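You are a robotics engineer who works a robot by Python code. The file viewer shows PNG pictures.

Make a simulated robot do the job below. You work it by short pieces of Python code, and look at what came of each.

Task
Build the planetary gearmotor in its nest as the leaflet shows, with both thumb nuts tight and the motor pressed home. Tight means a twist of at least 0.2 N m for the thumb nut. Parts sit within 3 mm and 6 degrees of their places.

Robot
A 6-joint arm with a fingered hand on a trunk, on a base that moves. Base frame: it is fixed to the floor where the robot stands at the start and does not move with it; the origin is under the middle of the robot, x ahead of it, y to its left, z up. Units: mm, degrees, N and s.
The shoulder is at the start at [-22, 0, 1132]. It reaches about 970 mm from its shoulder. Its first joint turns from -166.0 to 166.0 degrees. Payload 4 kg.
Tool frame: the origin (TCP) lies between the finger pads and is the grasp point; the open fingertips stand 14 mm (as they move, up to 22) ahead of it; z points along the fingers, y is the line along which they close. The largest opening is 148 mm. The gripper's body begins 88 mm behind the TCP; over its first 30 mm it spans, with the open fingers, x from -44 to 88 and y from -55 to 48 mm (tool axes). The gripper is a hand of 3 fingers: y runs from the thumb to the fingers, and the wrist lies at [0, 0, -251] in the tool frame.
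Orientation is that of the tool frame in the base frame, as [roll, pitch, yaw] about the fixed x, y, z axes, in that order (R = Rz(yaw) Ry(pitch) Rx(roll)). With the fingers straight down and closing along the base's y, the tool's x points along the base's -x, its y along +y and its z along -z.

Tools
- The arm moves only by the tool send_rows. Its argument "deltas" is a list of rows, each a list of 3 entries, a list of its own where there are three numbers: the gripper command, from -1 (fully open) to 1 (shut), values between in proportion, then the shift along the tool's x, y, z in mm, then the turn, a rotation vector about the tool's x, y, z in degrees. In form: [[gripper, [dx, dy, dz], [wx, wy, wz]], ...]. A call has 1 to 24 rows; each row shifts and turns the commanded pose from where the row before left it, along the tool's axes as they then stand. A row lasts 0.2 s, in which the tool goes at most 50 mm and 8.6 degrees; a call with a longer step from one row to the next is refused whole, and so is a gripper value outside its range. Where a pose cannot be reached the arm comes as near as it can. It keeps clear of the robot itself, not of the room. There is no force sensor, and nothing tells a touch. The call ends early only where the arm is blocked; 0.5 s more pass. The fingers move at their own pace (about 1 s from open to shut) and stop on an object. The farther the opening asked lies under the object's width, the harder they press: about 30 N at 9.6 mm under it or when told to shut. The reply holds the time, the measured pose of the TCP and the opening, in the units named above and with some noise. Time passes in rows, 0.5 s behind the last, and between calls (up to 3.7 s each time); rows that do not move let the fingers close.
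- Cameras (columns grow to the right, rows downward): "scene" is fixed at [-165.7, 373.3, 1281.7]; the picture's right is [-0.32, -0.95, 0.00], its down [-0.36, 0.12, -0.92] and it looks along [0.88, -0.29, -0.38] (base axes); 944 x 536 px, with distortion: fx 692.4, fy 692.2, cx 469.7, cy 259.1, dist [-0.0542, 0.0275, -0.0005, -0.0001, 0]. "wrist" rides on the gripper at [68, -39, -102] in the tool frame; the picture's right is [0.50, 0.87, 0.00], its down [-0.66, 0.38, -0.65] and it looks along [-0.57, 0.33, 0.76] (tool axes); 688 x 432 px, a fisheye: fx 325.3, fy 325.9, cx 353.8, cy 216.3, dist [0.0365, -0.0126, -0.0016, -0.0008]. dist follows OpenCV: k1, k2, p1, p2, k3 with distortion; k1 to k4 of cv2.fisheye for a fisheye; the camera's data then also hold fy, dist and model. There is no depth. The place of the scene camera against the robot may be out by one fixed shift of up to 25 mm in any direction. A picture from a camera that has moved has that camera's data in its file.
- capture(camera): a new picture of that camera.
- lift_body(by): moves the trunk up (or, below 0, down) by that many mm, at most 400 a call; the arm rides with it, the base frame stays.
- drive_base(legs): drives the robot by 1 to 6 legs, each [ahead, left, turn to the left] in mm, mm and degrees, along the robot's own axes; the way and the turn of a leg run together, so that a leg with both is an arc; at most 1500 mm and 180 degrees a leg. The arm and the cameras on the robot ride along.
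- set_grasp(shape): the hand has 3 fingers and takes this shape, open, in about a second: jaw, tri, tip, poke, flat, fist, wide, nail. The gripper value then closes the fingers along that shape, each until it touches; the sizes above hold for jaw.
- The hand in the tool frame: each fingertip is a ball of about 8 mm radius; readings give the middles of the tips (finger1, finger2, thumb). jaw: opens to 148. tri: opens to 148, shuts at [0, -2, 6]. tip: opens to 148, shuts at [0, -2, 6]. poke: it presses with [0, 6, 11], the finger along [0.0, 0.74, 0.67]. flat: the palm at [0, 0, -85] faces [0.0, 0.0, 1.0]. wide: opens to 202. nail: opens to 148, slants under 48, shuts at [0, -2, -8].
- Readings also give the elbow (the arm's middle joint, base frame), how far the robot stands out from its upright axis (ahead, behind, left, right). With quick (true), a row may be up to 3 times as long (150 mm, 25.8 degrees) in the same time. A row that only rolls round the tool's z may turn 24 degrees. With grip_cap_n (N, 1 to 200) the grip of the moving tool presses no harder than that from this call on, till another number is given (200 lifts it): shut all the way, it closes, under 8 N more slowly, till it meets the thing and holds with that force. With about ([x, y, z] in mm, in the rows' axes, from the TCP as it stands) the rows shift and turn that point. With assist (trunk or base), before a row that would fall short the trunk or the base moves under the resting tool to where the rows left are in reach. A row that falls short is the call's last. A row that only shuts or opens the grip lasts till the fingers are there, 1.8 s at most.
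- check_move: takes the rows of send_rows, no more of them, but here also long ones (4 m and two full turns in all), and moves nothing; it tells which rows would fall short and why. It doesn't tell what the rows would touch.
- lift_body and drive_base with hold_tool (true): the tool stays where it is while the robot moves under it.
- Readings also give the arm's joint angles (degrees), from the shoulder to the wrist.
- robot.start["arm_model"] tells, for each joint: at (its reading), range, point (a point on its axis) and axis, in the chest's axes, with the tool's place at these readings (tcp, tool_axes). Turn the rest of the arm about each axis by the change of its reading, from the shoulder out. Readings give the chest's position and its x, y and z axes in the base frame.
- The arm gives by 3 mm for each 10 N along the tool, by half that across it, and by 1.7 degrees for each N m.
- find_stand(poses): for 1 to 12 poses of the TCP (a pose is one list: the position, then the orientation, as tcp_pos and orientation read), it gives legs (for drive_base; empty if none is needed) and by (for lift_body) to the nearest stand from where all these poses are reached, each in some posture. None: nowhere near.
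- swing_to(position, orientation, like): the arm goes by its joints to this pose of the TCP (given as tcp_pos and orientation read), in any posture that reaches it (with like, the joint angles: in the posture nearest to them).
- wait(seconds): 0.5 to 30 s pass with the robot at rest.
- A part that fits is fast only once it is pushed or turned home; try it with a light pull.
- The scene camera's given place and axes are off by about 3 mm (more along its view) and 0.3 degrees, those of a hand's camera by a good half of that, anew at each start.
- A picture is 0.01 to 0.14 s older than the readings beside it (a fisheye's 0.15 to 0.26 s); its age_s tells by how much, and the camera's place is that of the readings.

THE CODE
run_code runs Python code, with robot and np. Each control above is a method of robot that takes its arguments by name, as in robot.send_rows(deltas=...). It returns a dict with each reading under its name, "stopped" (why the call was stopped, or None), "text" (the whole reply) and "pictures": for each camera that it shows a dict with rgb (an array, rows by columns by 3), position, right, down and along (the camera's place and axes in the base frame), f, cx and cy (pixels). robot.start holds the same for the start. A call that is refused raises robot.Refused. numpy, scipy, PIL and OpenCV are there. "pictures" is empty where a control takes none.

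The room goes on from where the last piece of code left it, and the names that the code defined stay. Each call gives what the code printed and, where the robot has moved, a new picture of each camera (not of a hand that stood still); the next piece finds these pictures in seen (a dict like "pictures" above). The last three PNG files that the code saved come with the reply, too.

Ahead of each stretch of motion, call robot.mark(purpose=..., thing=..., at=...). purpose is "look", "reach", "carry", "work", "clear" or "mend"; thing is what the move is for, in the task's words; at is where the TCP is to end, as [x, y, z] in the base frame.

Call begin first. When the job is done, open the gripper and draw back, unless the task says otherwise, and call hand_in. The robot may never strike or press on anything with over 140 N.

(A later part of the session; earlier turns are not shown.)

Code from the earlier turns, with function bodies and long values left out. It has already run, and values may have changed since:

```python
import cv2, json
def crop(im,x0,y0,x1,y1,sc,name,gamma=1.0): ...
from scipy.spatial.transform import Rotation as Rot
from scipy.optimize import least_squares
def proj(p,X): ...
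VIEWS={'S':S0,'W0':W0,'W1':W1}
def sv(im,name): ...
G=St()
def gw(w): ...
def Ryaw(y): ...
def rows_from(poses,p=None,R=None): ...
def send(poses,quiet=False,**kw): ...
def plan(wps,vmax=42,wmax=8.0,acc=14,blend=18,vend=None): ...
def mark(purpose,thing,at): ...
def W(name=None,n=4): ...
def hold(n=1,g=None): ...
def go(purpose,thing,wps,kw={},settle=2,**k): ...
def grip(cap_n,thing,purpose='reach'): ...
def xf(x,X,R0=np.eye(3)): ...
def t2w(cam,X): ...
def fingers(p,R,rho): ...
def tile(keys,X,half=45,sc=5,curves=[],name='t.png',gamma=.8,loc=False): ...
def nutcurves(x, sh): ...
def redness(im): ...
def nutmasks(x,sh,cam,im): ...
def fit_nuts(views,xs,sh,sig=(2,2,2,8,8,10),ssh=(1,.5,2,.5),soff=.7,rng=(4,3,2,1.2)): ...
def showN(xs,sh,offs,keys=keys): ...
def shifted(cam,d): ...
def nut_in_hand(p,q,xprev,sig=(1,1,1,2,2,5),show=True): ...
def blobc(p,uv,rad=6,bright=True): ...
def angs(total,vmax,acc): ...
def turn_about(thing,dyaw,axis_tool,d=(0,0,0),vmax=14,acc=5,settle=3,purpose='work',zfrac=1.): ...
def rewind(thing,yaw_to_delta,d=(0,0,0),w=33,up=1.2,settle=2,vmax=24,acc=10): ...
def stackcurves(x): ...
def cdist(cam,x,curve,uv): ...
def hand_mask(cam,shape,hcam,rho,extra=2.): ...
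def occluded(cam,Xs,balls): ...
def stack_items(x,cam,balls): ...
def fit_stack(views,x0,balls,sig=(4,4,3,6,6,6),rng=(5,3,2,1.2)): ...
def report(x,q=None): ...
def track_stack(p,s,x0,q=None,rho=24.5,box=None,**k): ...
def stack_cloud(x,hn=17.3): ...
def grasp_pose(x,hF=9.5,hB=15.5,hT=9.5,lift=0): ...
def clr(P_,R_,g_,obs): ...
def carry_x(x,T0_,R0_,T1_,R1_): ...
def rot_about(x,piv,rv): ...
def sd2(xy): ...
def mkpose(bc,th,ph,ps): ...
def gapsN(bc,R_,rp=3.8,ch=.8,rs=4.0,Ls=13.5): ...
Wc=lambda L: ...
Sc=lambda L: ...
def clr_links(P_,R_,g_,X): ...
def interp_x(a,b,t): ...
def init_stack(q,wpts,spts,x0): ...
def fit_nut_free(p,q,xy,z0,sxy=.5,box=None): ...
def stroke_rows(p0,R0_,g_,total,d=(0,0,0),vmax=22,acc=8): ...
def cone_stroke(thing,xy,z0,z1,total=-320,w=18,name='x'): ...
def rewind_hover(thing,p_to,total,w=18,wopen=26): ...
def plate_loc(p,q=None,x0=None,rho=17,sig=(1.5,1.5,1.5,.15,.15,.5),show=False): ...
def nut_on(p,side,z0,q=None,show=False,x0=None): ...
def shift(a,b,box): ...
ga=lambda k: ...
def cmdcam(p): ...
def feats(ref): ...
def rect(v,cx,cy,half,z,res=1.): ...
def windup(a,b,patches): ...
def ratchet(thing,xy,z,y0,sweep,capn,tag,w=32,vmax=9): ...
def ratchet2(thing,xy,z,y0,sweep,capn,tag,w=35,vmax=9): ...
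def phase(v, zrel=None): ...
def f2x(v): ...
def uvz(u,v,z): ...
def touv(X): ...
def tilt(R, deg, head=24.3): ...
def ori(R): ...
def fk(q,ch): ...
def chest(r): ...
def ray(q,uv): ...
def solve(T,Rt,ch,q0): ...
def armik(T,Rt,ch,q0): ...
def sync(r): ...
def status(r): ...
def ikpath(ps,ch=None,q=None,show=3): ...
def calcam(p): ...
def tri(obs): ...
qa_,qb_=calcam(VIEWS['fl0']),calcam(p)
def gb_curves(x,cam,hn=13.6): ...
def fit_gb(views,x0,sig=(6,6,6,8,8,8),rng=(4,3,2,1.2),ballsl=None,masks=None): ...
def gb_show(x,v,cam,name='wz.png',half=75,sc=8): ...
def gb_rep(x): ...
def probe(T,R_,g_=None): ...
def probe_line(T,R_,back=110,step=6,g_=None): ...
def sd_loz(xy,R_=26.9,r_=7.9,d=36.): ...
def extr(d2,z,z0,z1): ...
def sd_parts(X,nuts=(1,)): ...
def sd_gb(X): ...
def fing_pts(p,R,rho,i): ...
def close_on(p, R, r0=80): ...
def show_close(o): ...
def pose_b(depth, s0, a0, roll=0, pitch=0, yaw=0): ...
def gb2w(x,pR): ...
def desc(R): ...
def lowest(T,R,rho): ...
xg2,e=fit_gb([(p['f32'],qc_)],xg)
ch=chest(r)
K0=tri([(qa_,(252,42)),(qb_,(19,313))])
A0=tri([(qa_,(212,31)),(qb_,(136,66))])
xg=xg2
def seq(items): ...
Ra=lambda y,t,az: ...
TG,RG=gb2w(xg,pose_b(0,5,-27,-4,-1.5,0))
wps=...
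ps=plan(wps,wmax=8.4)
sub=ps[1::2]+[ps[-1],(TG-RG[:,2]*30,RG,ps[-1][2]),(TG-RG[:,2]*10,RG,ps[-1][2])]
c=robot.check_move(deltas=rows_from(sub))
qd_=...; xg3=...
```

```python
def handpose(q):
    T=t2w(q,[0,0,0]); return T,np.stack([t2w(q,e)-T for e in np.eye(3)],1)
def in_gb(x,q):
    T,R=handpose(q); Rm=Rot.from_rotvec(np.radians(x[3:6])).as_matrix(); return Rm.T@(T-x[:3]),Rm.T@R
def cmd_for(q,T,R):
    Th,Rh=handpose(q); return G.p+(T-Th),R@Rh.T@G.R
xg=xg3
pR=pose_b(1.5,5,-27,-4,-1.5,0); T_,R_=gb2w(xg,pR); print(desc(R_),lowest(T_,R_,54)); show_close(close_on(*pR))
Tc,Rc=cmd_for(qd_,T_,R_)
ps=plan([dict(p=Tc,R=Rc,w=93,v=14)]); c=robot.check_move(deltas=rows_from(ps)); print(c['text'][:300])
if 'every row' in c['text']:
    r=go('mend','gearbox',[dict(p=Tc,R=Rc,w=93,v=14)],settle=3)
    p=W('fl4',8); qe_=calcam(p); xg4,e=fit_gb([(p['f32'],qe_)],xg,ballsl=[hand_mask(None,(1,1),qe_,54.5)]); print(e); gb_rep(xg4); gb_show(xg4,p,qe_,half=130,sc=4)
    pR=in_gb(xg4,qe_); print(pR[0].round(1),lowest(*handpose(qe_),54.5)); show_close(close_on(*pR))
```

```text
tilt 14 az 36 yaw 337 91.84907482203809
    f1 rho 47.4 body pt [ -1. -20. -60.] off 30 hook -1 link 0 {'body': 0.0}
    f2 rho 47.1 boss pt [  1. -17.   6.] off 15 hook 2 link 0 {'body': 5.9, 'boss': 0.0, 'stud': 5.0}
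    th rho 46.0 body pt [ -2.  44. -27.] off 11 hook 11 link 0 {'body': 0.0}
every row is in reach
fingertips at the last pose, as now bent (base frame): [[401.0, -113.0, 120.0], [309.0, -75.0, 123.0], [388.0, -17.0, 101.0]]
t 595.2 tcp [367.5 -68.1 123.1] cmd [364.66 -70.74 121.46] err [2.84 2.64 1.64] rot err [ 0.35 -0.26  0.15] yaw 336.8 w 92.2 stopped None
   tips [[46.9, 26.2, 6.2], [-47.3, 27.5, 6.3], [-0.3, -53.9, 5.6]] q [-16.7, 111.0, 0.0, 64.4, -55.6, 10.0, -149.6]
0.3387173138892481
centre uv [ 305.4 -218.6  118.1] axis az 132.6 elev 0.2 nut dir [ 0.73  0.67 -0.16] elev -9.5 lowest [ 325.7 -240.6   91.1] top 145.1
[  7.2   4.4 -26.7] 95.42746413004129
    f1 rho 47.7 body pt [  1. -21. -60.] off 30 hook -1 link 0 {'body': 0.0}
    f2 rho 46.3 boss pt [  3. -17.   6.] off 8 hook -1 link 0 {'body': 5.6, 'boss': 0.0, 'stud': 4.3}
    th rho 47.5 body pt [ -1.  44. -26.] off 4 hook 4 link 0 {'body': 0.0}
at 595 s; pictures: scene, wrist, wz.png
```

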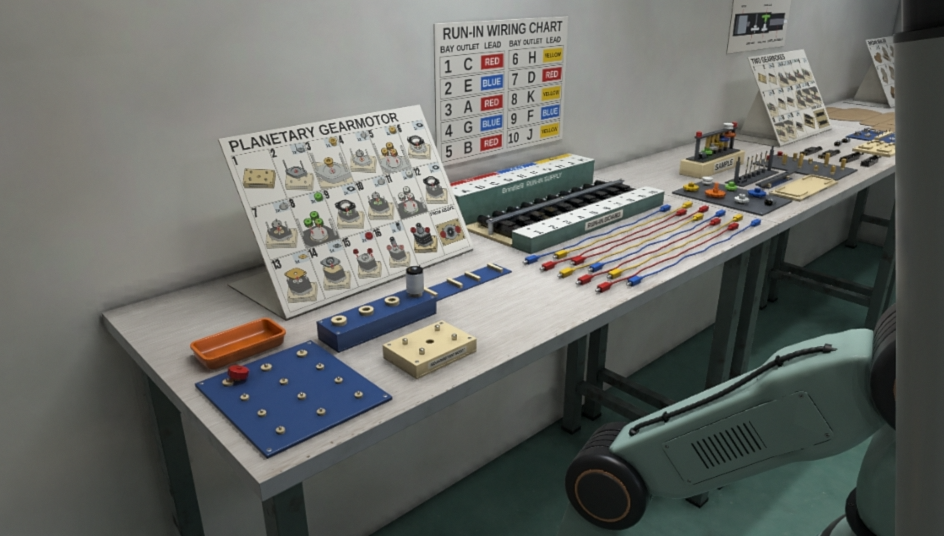

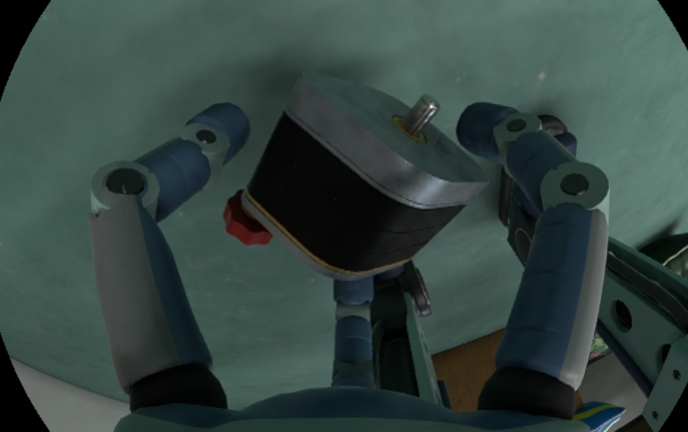

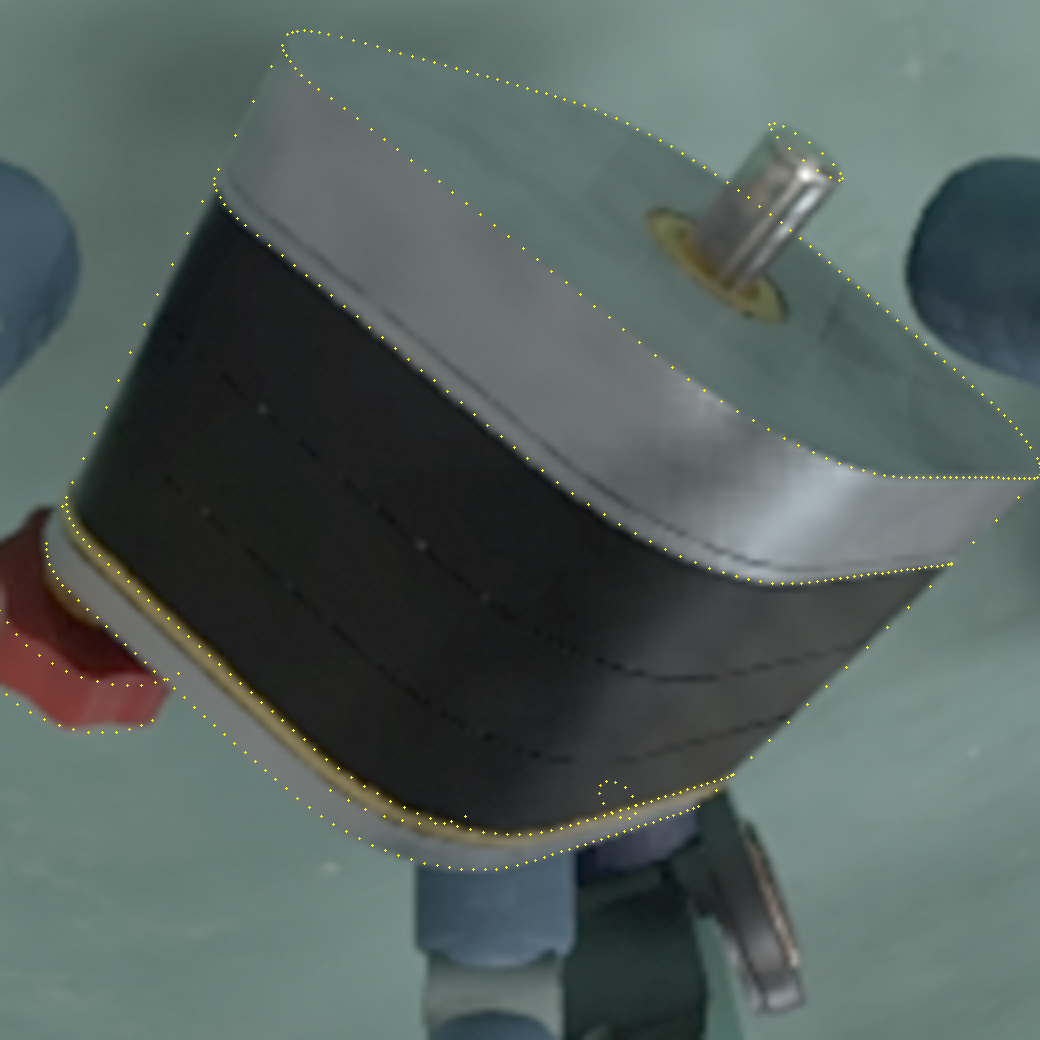

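```python
xg=xg4
for args in [(5,4.5,-27,-0.5,-2.5,0),(4,4.5,-27,-2,-1.5,0),(3,4.5,-27,-3,-1.5,0)]:
    pR=pose_b(*args); T_,R_=gb2w(xg,pR); Tc,Rc=cmd_for(qe_,T_,R_)
    c=robot.check_move(deltas=rows_from(plan([dict(p=Tc,R=Rc,w=93,v=5)]))); print(args,desc(R_),round(lowest(T_,R_,54.5),1),c['text'][:150].split('\n')[0]); show_close(close_on(*pR))
    if 'every row' in c['text']: break
if 'every row' in c['text']:
    r=go('mend','gearbox',[dict(p=Tc,R=Rc,w=93,v=5)],settle=2)
    p=W('fl5',8); qe_=calcam(p); xg5,e=fit_gb([(p['f32'],qe_)],xg,ballsl=[hand_mask(None,(1,1),qe_,54.5)]); print(e); gb_rep(xg5)
    pR=in_gb(xg5,qe_); print(pR[0].round(1),lowest(*handpose(qe_),54.5)); show_close(close_on(*pR))
```

```text
(5, 4.5, -27, -0.5, -2.5, 0) tilt 10 az 27 yaw 337 93.3 every row is in reach
    f1 rho 47.7 body pt [ -7. -20. -60.] off 30 hook -2 link 0 {'body': 0.0}
    f2 rho 46.7 boss pt [ -3. -17.   6.] off 13 hook 5 link 0 {'body': 5.8, 'boss': 0.0, 'stud': 4.6}
    th rho 46.3 body pt [ -1.  44. -27.] off 8 hook 8 link 1 {'body': 0.0}
t 596.1 tcp [367.1 -66.4 122.2] cmd [364.65 -71.63 115.76] err [2.45 5.23 6.44] rot err [-2.12  0.18  0.39] yaw 336.3 w 92.2 stopped None
   tips [[46.9, 26.2, 6.2], [-47.3, 27.5, 6.3], [-0.3, -53.9, 5.6]] q [-16.0, 111.1, 0.0, 65.0, -61.6, 8.2, -144.0]
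0.29270845941053714
centre uv [ 304.6 -218.4  115.6] axis az 132.6 elev 0.3 nut dir [ 0.72  0.67 -0.17] elev -9.7 lowest [ 324.8 -240.4   88.5] top 142.6
[  5.8   4.8 -27. ] 92.63065237267635
    f1 rho 47.5 body pt [ -1. -20. -60.] off 30 hook -2 link 0 {'body': 0.0}
    f2 rho 46.8 boss pt [  1. -17.   6.] off 12 hook 1 link 0 {'body': 5.8, 'boss': 0.0, 'stud': 4.7}
    th rho 46.7 body pt [ -1.  44. -27.] off 6 hook 6 link 0 {'body': 0.0}
at 596 s; pictures: scene, wrist
```

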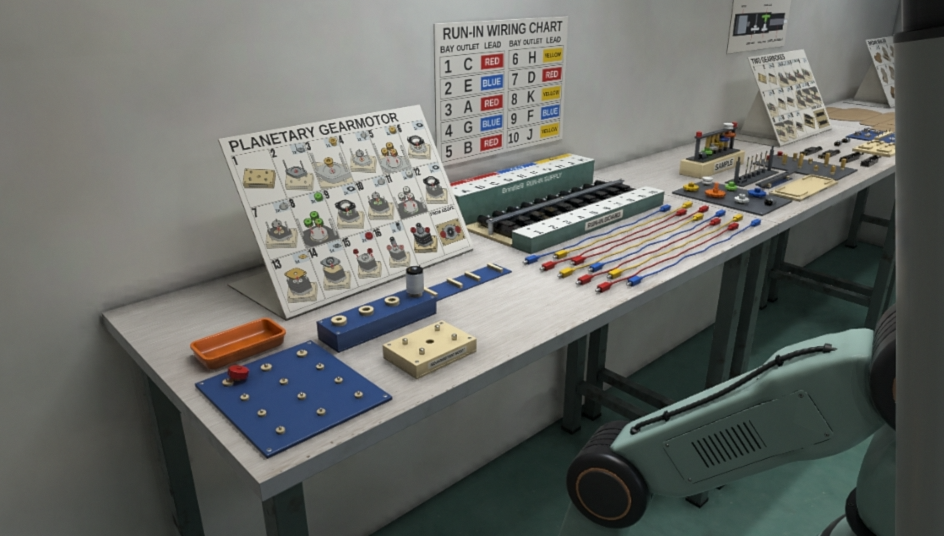

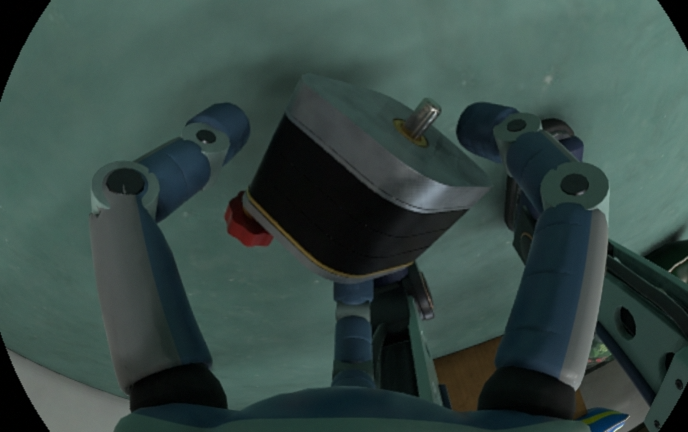

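```python
Rm_=Rot.from_euler('xyz',G.last['orientation'],degrees=True).as_matrix()
mark('mend','gearbox',[364.5,-69.5,119.6]); r=send([(np.array([364.5,-69.5,119.6]),Rm_,G.g)],quiet=True)
r=grip(24,'gearbox','mend')
def rel_gb(name,xrel,rho=46,n=3,show=False):
    # xrel: gearbox pose in the tool frame; refits it from a new picture
    p=W(name,n); q=calcam(p); T,R=handpose(q); x=np.r_[T+R@xrel[0],np.degrees(Rot.from_matrix(R@xrel[1]).as_rotvec())]
    x,e=fit_gb([(p['f32'],q)],x,ballsl=[hand_mask(None,(1,1),q,rho)],rng=(5,3,2,1.2))
    Rm=Rot.from_rotvec(np.radians(x[3:6])).as_matrix(); new=(R.T@(x[:3]-T),R.T@Rm)
    print('  in tool: centre',(new[0]+new[1]@[0,0,-30]).round(1),'turn vs ref',np.degrees(Rot.from_matrix(new[1]@XREF[1].T).as_rotvec()).round(1),'e',round(e,2))
    if show: gb_show(x,p,q,half=130,sc=4)
    return new,x,q
T,R=handpose(qe_); XREF=(R.T@(xg5[:3]-T),R.T@Rot.from_rotvec(np.radians(xg5[3:6])).as_matrix()); print((XREF[0]+XREF[1]@[0,0,-30]).round(1))
XR,x,q=rel_gb('fl6',XREF)
r=go('mend','gearbox',[dict(p=G.p+[1.5,1.5,16],v=6)],settle=2)
XR,x,q=rel_gb('fl7',XR); gb_rep(x)
r=send(hold(8)); XR,x,q=rel_gb('fl8',XR,show=True); gb_rep(x)
```

```text
t 602.3 tcp [367.3 -64.8 124. ] cmd [364.5 -69.5 119.6] err [2.8 4.7 4.4] rot err [-2.01 -0.12  0.55] yaw 336.6 w 57.2 stopped None
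   tips [[36.0, 20.4, 5.0], [-28.7, 15.5, 4.6], [-0.9, -32.0, 4.8]] q [-17.3, 111.0, 0.0, 63.9, -53.5, 11.0, -151.2]
[3.2 4.6 5.9]
  in tool: centre [1.8 6.5 8.3] turn vs ref [-2.9 -2.9  0.6] e 0.49
t 603.5 tcp [368.2 -63.  137.8] cmd [366.  -68.  135.6] err [2.2 5.  2.2] rot err [-2.02  0.1   0.45] yaw 336.6 w 56.3 stopped None
   tips [[37.5, 18.2, 5.3], [-23.5, 15.1, 0.3], [-0.2, -32.4, 5.3]] q [-17.5, 108.2, 0.0, 68.3, -59.6, 10.0, -144.8]
  in tool: centre [3.1 6.7 8.2] turn vs ref [-3.  -3.4  0.9] e 0.36
centre uv [ 305.7 -217.2  133.1] axis az 131.4 elev 2.6 nut dir [ 0.72  0.65 -0.25] elev -14.5 lowest [ 325.2 -238.3  104.9] top 161.4
t 606.9 tcp [368. -63. 141.] cmd [366.  -68.  135.6] err [2.  5.  5.4] rot err [-2.02  0.11  0.35] yaw 336.6 w 47.5 stopped None
   tips [[34.0, 3.1, 4.7], [-20.0, 20.0, 1.4], [0.0, -19.0, 0.0]] q [-17.5, 108.0, 0.0, 68.6, -60.4, 9.9, -143.9]
  in tool: centre [4.3 5.8 5.3] turn vs ref [-2.9 -2.5  1.9] e 0.4
centre uv [ 307.3 -217.1  136.8] axis az 130.7 elev 1.4 nut dir [ 0.73  0.64 -0.25] elev -14.5 lowest [ 327.  -238.9  109.2] top 164.5
at 607 s; pictures: scene, wrist, wz.png
```

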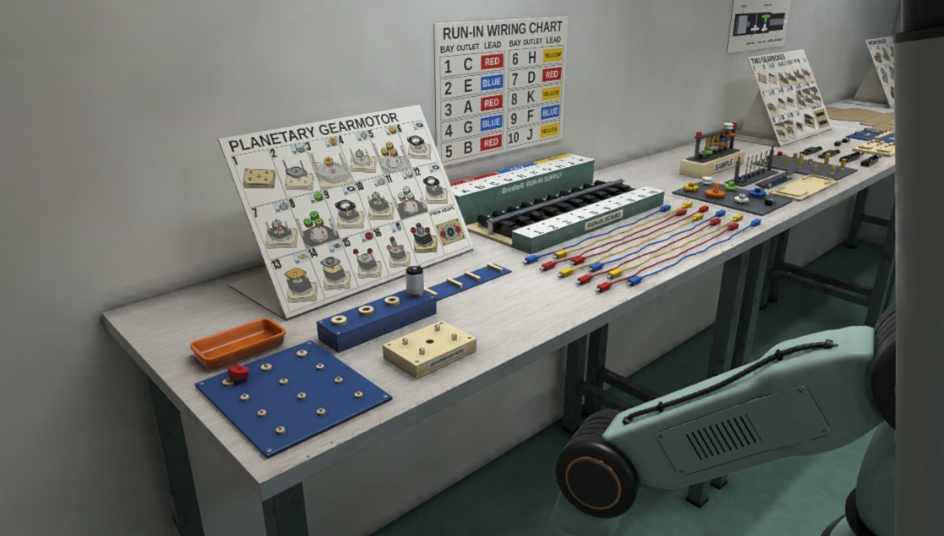

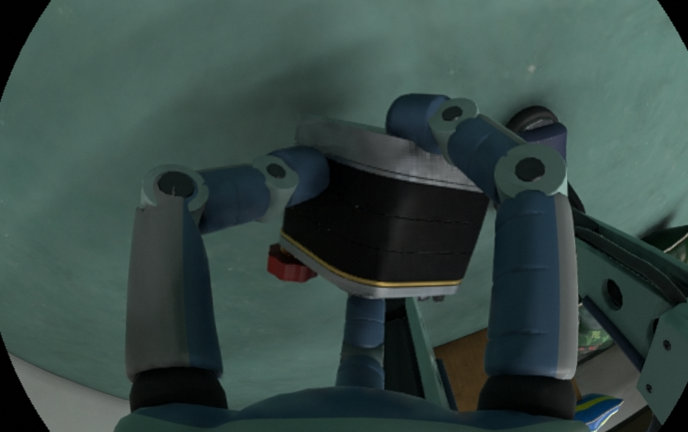

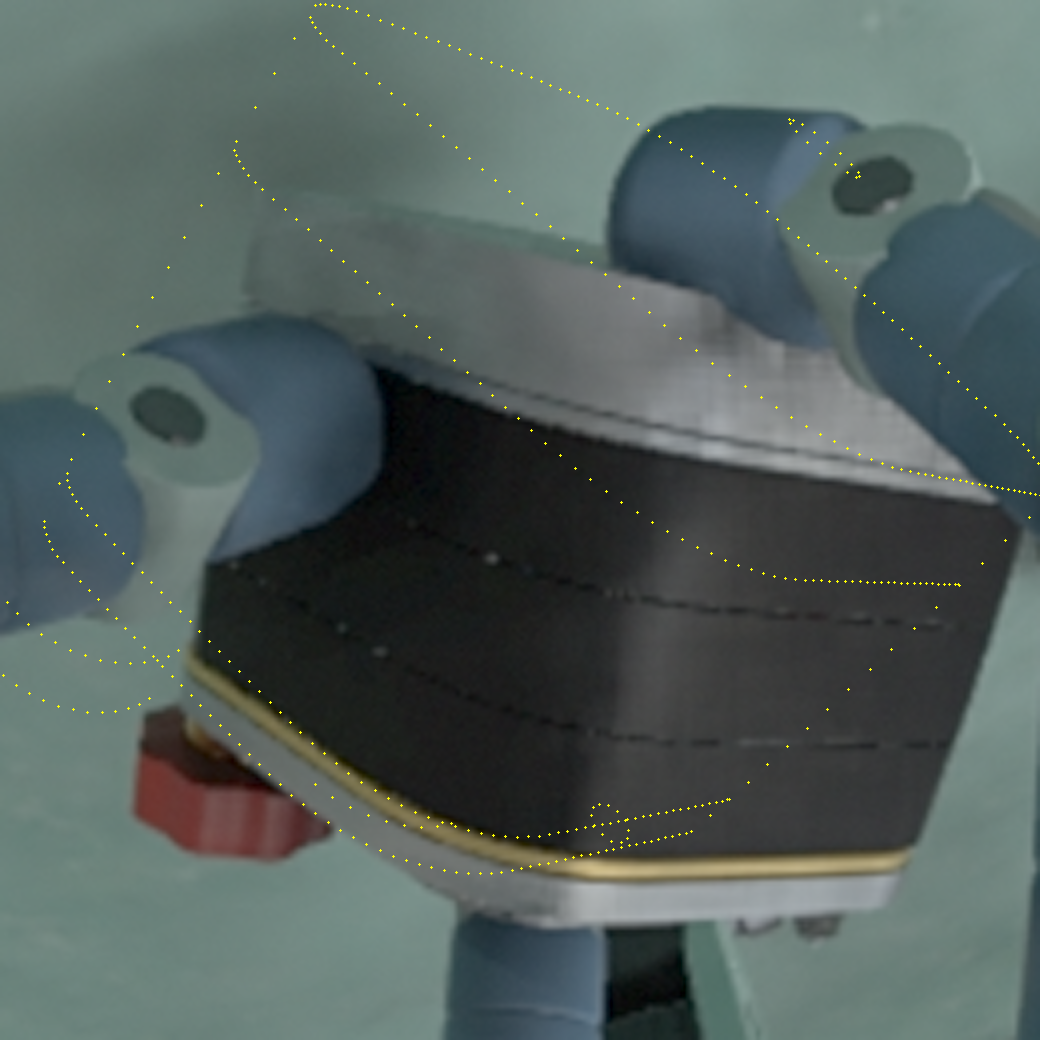

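```python
p=W('fl9',2)
r=go('mend','gearbox',[dict(p=G.p-[1.0,1.0,9],v=8)],settle=0)
mark('mend','gearbox',G.p); r=send(hold(1,gw(112)),grip_cap_n=200); r=send(hold(3))
p=W('fl10',6)
a=[cv2.resize(np.clip(VIEWS[k]['f32'][50:340,170:560],0,255),None,fx=1.5,fy=1.5,interpolation=cv2.INTER_LANCZOS4) for k in ['fl5','fl6','fl7','fl8','fl9','fl10']]
sv((255*(np.clip(np.vstack([np.hstack(a[:3]),np.hstack(a[3:])]),0,255)/255)**.55).astype(np.uint8),'t.png')
```

```text
t 607.7 tcp [366.1 -64.9 132.2] cmd [365.  -69.  126.6] err [1.1 4.1 5.6] rot err [-2.02  0.11  0.35] yaw 336.6 w 47.5 stopped None
   tips [[34.0, 3.1, 4.7], [-20.0, 20.0, 1.4], [0.0, -19.0, 0.0]] q [-17.3, 109.6, 0.0, 66.3, -56.9, 10.3, -147.7]
t 609.8 tcp [366.6 -64.1 134.6] cmd [365.  -69.  126.6] err [1.6 4.9 8. ] rot err [-2.13  0.36  0.66] yaw 336.6 w 108.6 stopped None
   tips [[54.9, 32.0, 4.9], [-52.1, 32.6, 6.1], [-0.3, -63.5, 5.7]] q [-17.3, 108.9, 0.0, 67.1, -56.0, 10.4, -148.7]
t 610.6 tcp [367.2 -65.8 134.8] cmd [365.  -69.  126.6] err [2.2 3.2 8.2] rot err [-2.22  0.4   0.66] yaw 336.6 w 110.2 stopped None
   tips [[54.9, 32.0, 4.9], [-55.6, 33.0, 5.2], [-0.1, -63.6, 5.9]] q [-17.2, 109.0, 0.0, 67.1, -55.7, 10.3, -149.0]
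at 611 s; pictures: scene, wrist, t.png
```

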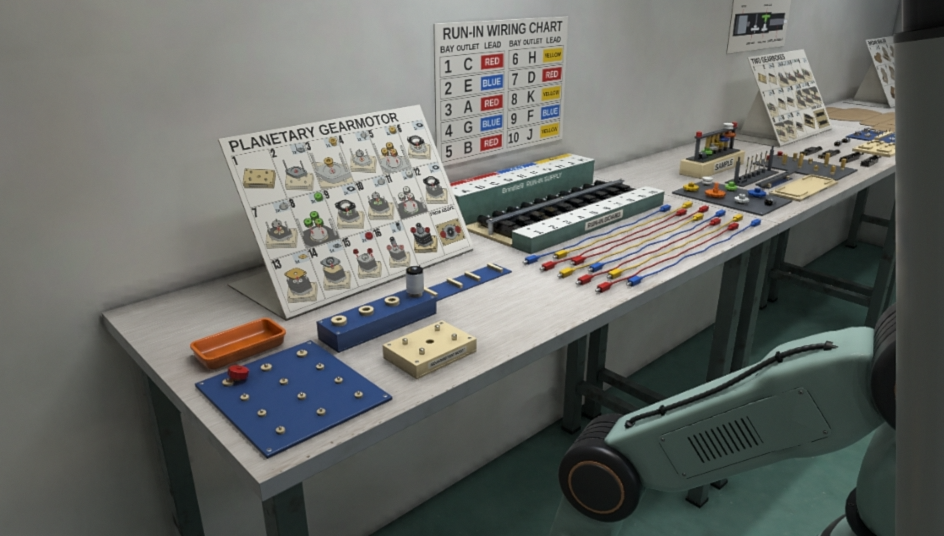

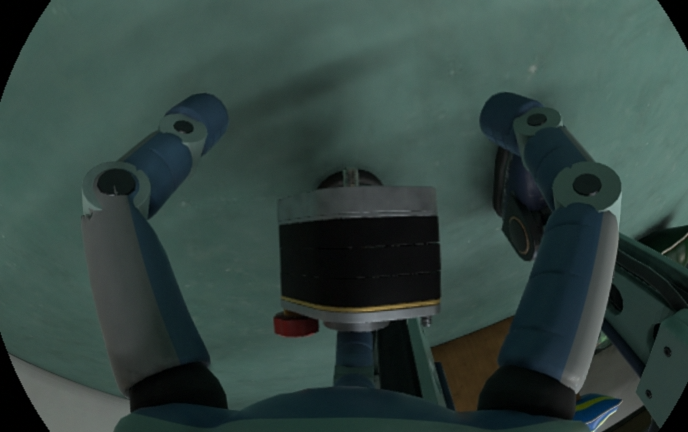

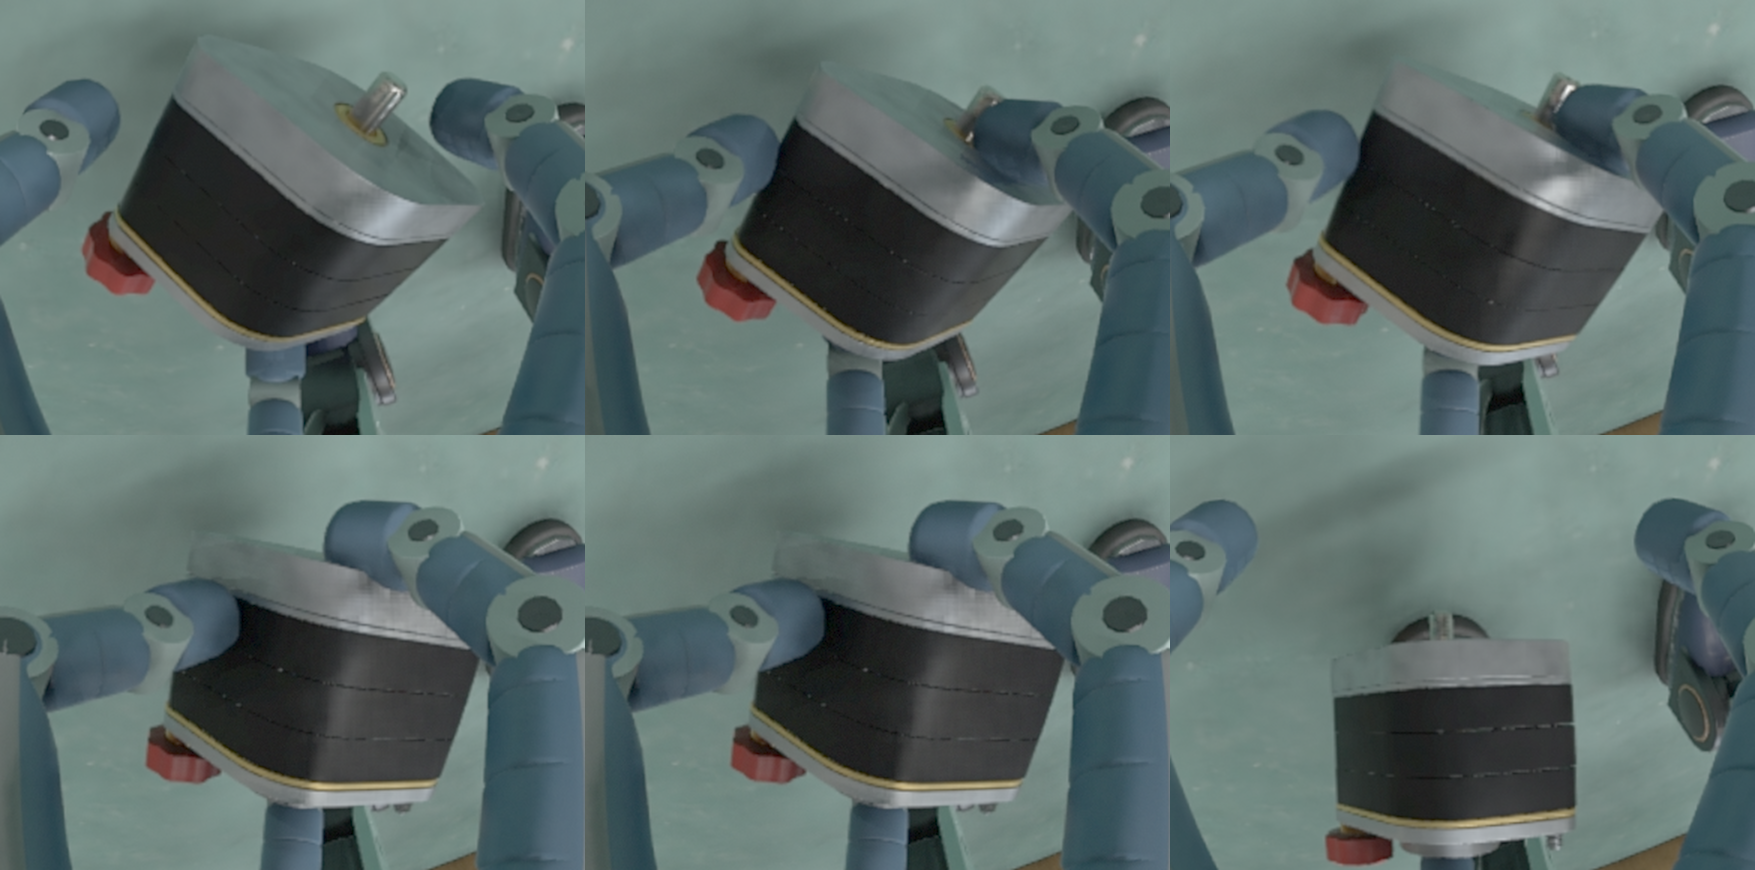

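```python
import inspect
v=W('g1',4)
from PIL import Image
im=(255*(v['f32']/255)**.6).clip(0,255).astype(np.uint8)
Image.fromarray(im).resize((1376,864),Image.LANCZOS).save('a.png')
s=robot.capture(camera='scene')
Image.fromarray(s['pictures']['scene']['rgb']).save('b.png')
status(G.last)
print(xg5)
print({k:G.last[k] for k in G.last if k not in('pictures','text')})
```

```text
{'time': 610.6, 'stopped': None, 'tcp_pos': [367.2, -65.8, 134.8], 'orientation': [165.4, 1.4, -22.8], 'joint angles': [-17.2, 109.0, 0.0, 67.1, -55.7, 10.3, -149.0], 'robot x, y, heading': [235.5, -217.0, 24.6], 'trunk travel left (down, up)': [-100.0, 217.0], 'chest position': [175.7, -243.2, 954.9], 'chest axes': [[0.8874, 0.4073, -0.216], [-0.4172, 0.9088, 0.0], [0.1963, 0.0901, 0.9764]], 'stands out': [331.0, 318.0, 348.0, 260.0]}
[339.88 -61.99 115.7  -25.31 -86.26 -10.54]
{'stopped': None, 'time': 610.6, 'tcp_pos': [367.2, -65.8, 134.8], 'orientation': [165.4, 1.4, -22.8], 'width': 110.2, 'shape': 'jaw', 'fingertips': [[54.9, 32.0, 4.9], [-55.6, 33.0, 5.2], [-0.1, -63.6, 5.9]], 'joint angles': [-17.2, 109.0, 0.0, 67.1, -55.7, 10.3, -149.0], 'elbow': [419.0, -20.7, 722.3], "joints allow a turn about the tool's z of": [90.0, -10.0], 'trunk travel left (down, up)': [-100.0, 217.0], 'robot x, y, heading': [235.5, -217.0, 24.6], 'stands out': [331.0, 318.0, 348.0, 260.0], 'chest position': [175.7, -243.2, 954.9], 'chest axes': [[0.8874, 0.4073, -0.216], [-0.4172, 0.9088, 0.0], [0.1963, 0.0901, 0.9764]]}
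at 611 s; pictures: a.png, b.png
```

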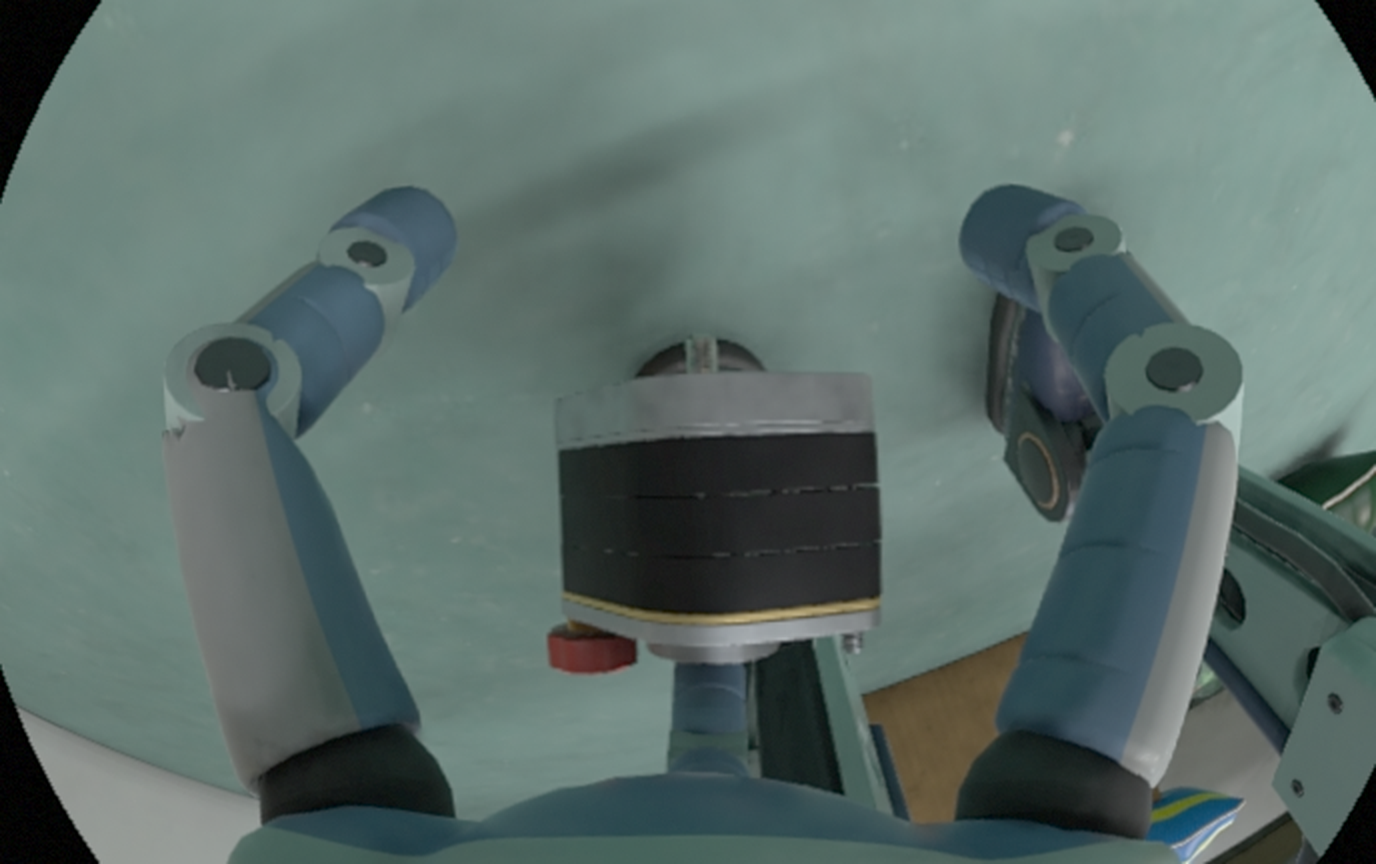

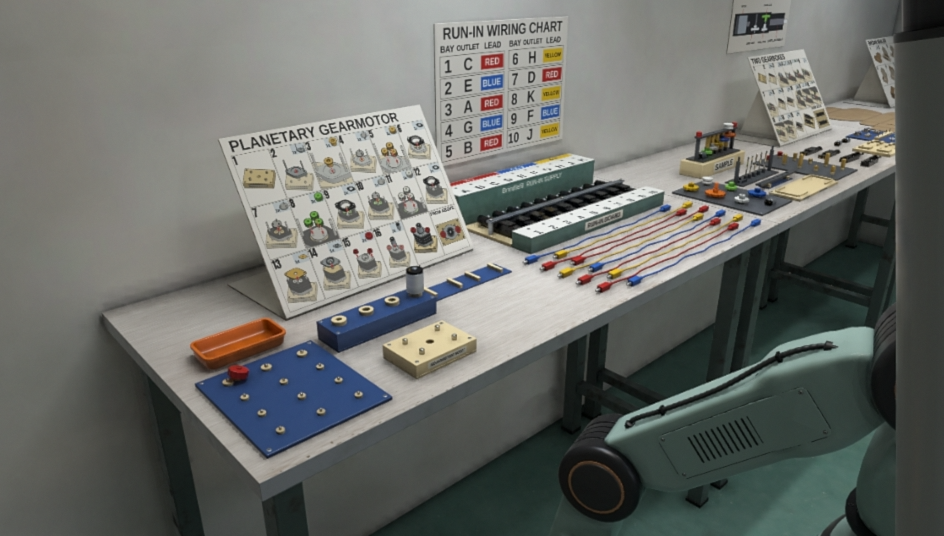

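```python
v=VIEWS['g1']; cam=calcam(v)
Xg=np.array([[0,0,-73.7],[0,36,9.3],[0,-36,9.5],[0,43.9,-60.2],[0,-43.9,-60.2],[0,43.9,0],[0,-43.9,0]])
uvs=np.array([[701,340],[592,650],[854,652],[556,402],[870,378],[563,615],[880,622]])/2
def f(y): return np.r_[(proj(cam,xf(y,Xg))-uvs).ravel(), (xf(y,[[0,0,-30]])[0][2]-115.6)*.3]
best=None
for az in (150,160,170):
    ax=uvz(np.cos(np.radians(az)),np.sin(np.radians(az)),0); 
    for s_ in (1,-1):
        ey=s_*np.cross([0,0,1],ax); R_=np.stack([np.cross(ey,ax),ey,ax],1)
        x0=np.r_[uvz(300,-215,115.6)+ax*30,np.degrees(Rot.from_matrix(R_).as_rotvec())]
        r=least_squares(f,x0)
        if best is None or r.cost<best.cost: best=r
print(best.cost,best.fun.round(1)); gb_rep(best.x)
x,e=fit_gb([(v['f32'],cam)],best.x,rng=(6,4,3,2,1.2)); print(e); gb_rep(x); xg6=x
gb_show(x,v,cam,half=110,sc=5)
print(touv(np.array(G.last['tcp_pos'])))
```

```text
15.321720779274802 [-0.   0.5 -0.6 -1.1 -1.2  1.3 -0.3  0.9  0.5  0.1  0.4 -0.2  1.  -2.2  4.3]
centre uv [ 260.8 -198.4  129.9] axis az 152.4 elev 53.3 nut dir [ 0.03  0.95 -0.31] elev -18.1 lowest [ 257.7 -196.4   89.7] top 174.7
0.4303026834428625
centre uv [ 261.7 -198.3  130.3] axis az 151.9 elev 52.9 nut dir [-0.05  0.93 -0.36] elev -21.3 lowest [ 270.5 -170.1   88.5] top 176.8
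[ 307.59 -211.08  134.8 ]
at 611 s; pictures: wz.png
```

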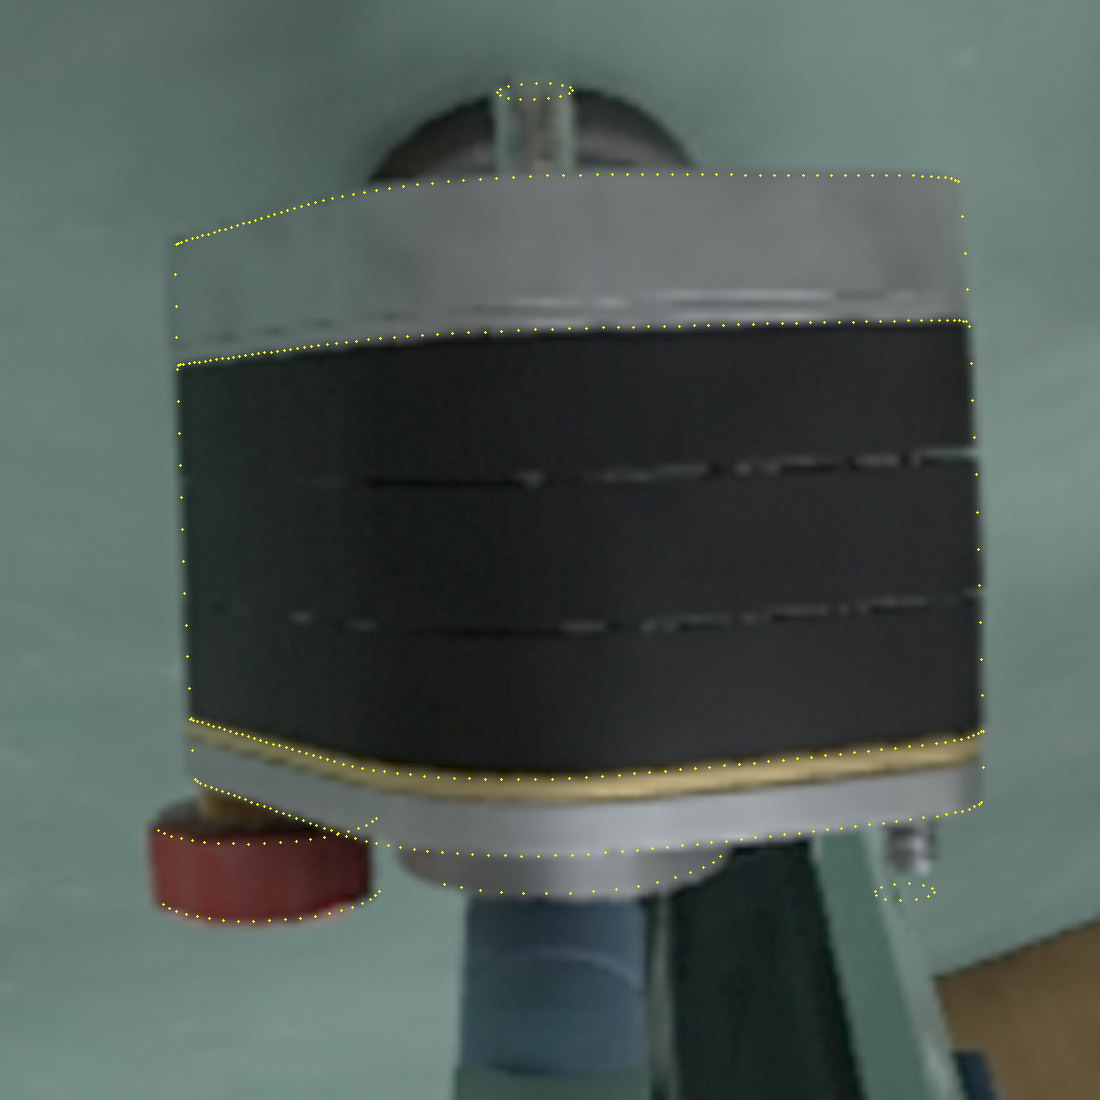

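```python
T=np.array(G.last['tcp_pos']); Rm_=Rot.from_euler('xyz',G.last['orientation'],degrees=True).as_matrix()
Rg=Rot.from_rotvec(np.radians(xg6[3:6])).as_matrix()
for i,t in enumerate(G.last['fingertips']):
    w_=T+Rm_@np.array(t); print(i,touv(w_).round(1),(Rg.T@(w_-xg6[:3])).round(1),proj(cam,w_[None]).round(1), np.linalg.norm(w_-cam['position']).round(1))
caps=fingers(T,Rm_,64.5)
for a,b,r_ in caps[3:6]: print((Rg.T@(a-xg6[:3])).round(1),(Rg.T@(b-xg6[:3])).round(1),r_)
print(touv(cam['position']), touv(xg6[:3]), touv(xf(xg6,[[0,0,-73.7]])[0]))
for L_ in G.log[-8:]: print(L_[0].round(1),round(L_[2],2),{k:L_[3][k] for k in ['time','tcp_pos','orientation','width','fingertips']})
print([k for k in VIEWS if k.startswith('fl')])
```

```text
0 [ 321.4 -273.3  136.8] [ 36.2 -75.  -77.9] [[501.5 122.8]] 129.8
1 [ 245.5 -193.1  139.4] [ -8.1   2.3 -12.6] [[356. 284.]] 179.3
2 [ 351.2 -169.7  113.1] [ 73.9  28.5 -83.3] [[209.9 120.1]] 130.6
[-10.1   3.9 -12.1] [1.3 0.4 3.4] 9.7
[1.3 0.4 3.4] [25.5 -7.7 24.1] 9.0
[25.5 -7.7 24.1] [ 76.8 -26.4  29.7] 9.5
[ 402.06 -218.94  222.77] [ 245.71 -189.75  154.2 ] [ 284.95 -210.66   95.42]
[364.7 -71.6 115.8] -0.26 {'time': 596.1, 'tcp_pos': [367.1, -66.4, 122.2], 'orientation': [167.6, 1.9, -23.4], 'width': 92.2, 'fingertips': [[46.9, 26.2, 6.2], [-47.3, 27.5, 6.3], [-0.3, -53.9, 5.6]]}
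[364.5 -69.5 119.6] -0.26 {'time': 596.8, 'tcp_pos': [366.9, -65.8, 124.5], 'orientation': [165.7, 1.2, -22.8], 'width': 92.2, 'fingertips': [[46.9, 26.2, 6.2], [-47.3, 27.5, 6.3], [-0.3, -53.9, 5.6]]}
[364.5 -69.5 119.6] 1.0 {'time': 602.3, 'tcp_pos': [367.3, -64.8, 124.0], 'orientation': [165.8, 1.0, -22.9], 'width': 57.2, 'fingertips': [[36.0, 20.4, 5.0], [-28.7, 15.5, 4.6], [-0.9, -32.0, 4.8]]}
[366.  -68.  135.6] 1.0 {'time': 603.5, 'tcp_pos': [368.2, -63.0, 137.8], 'orientation': [165.7, 1.2, -23.0], 'width': 56.3, 'fingertips': [[37.5, 18.2, 5.3], [-23.5, 15.1, 0.3], [-0.2, -32.4, 5.3]]}
[366.  -68.  135.6] 1.0 {'time': 606.9, 'tcp_pos': [368.0, -63.0, 141.0], 'orientation': [165.7, 1.2, -23.1], 'width': 47.5, 'fingertips': [[34.0, 3.1, 4.7], [-20.0, 20.0, 1.4], [0.0, -19.0, 0.0]]}
[365.  -69.  126.6] 1.0 {'time': 607.7, 'tcp_pos': [366.1, -64.9, 132.2], 'orientation': [165.7, 1.2, -23.1], 'width': 47.5, 'fingertips': [[34.0, 3.1, 4.7], [-20.0, 20.0, 1.4], [0.0, -19.0, 0.0]]}
[365.  -69.  126.6] -0.51 {'time': 609.8, 'tcp_pos': [366.6, -64.1, 134.6], 'orientation': [165.5, 1.4, -22.8], 'width': 108.6, 'fingertips': [[54.9, 32.0, 4.9], [-52.1, 32.6, 6.1], [-0.3, -63.5, 5.7]]}
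[365.  -69.  126.6] -0.51 {'time': 610.6, 'tcp_pos': [367.2, -65.8, 134.8], 'orientation': [165.4, 1.4, -22.8], 'width': 110.2, 'fingertips': [[54.9, 32.0, 4.9], [-55.6, 33.0, 5.2], [-0.1, -63.6, 5.9]]}
['fl0', 'fl1', 'fl2', 'fl3', 'fl4', 'fl5', 'fl6', 'fl7', 'fl8', 'fl9', 'fl10']
at 611 s; pictures: none, as the robot has not moved
```

```python
print(list(VIEWS.keys())[-140:])
def gam(a,g=.6): return (255*(np.asarray(a,float)/255)**g).clip(0,255).astype(np.uint8)
ims=[gam(VIEWS[k]['f32']) for k in ['fl7','fl8','fl9','fl10']]
Image.fromarray(np.vstack([np.hstack(ims[:2]),np.hstack(ims[2:])])).save('a.png')
```

```text
['w1l', 'w1d', 'w1m0', 'w1m1', 'w2_at', 'w2h', 'w2l', 'w2m', 'w2n', 'w2o', 'rB_h', 'r3a', 'r3b', 'r3c', 'r3d', 'r3e', 'gp_h', 'gp_g', 'gp_o', 'gp_p', 'gp_g2', 'gp_l', 'gp_d', 'gp_e', 'gp_f', 'gp_i', 'gp_j', 'gp_k', 'mp_a', 'mp_b', 'mp_c', 'mp_d', 'mp_e', 'mp_f', 'n2_a', 'n2_b', 'n2_c', 'n2_d', 'n2_e', 'n2_f', 'n2_g', 'tipS', 'tip_a', 'tip_b', 'tip_c', 'tip_d', 'tip_e', 'tip_f', 'tip_g', 'tip_h', 'tip_i', 'tip_j', 'tip_k', 'tip_l', 'tip_m', 'up_a', 'nl_a', 'nl_b', 'nl_c', 'nl_d', 's_nl_d', 'nl_e', 's_nl_e', 'nl_f', 's_nl_f', 'nl_g', 's_nl_g', 'nl_h', 's_nl_h', 'nl_i', 's_nl_i', 'nl_j', 's_nl_j', 'nl_k', 'nl_l', 'nl_m', 'nl_n', 'nl_o', 's_nl_o', 'nl_p', 's_nl_p', 'nl_q', 'nl_r', 's_nl_r', 'nl_s', 'nl_t', 's_nl_t', 'nl_u', 's_nl_u', 'nl_v', 'nl_w', 'nl_x', 's_nl_x', 'ra0', 'ra1', 'ra2', 'rb0', 'rb1', 'rb2', 'rc0', 'rc1', 'rc2', 's_rc', 'rc3', 'rd0', 'rd1', 'rd2', 's_rd', 'rd3', 're1', 're2', 's_re', 're30', 're31', 're32', 'rf0', 's_rf0', 'rf1', 'rf2', 'rf3', 'rf40', 'rf41', 'rf42', 'rf5', 'rf6', 's_fall', 'fall0', 'fall1', 'fl0', 'fl1', 'fl2', 'fl3', 'fl4', 'fl5', 'fl6', 'fl7', 'fl8', 'fl9', 'fl10', 'g1']
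at 611 s; pictures: a.png
```

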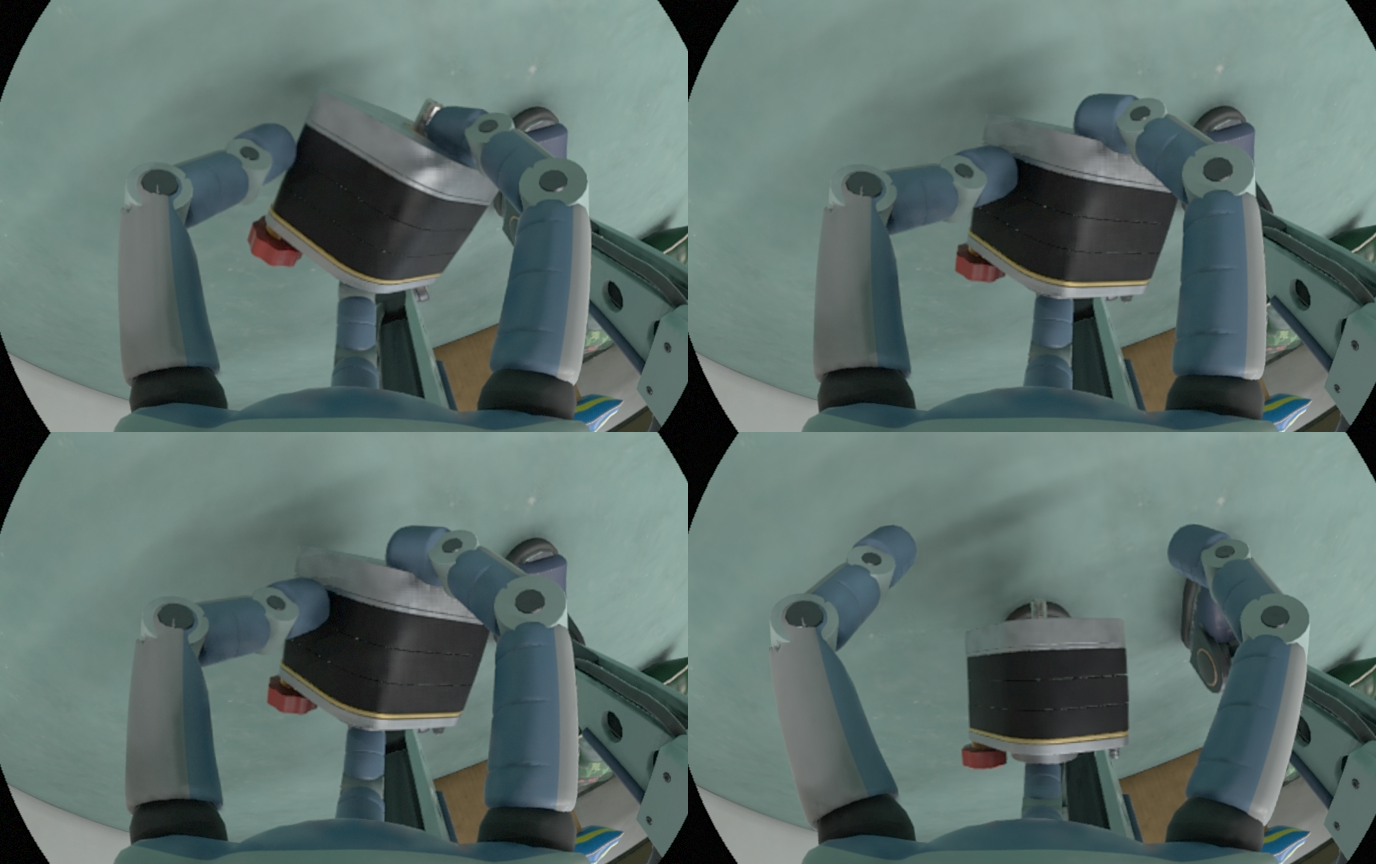

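```python
ks=['r3e','gp_h','gp_k','mp_a','mp_f','n2_g','up_a','fl3','fl4']
ims=[]
for k in ks:
    a=gam(VIEWS[k]['f32']); ims.append(np.array(Image.fromarray(a[40:340,200:520]).resize((480,450),Image.LANCZOS)))
Image.fromarray(np.vstack([np.hstack(ims[i:i+3]) for i in (0,3,6)])).save('a.png')
```

```text
at 611 s; pictures: a.png
```

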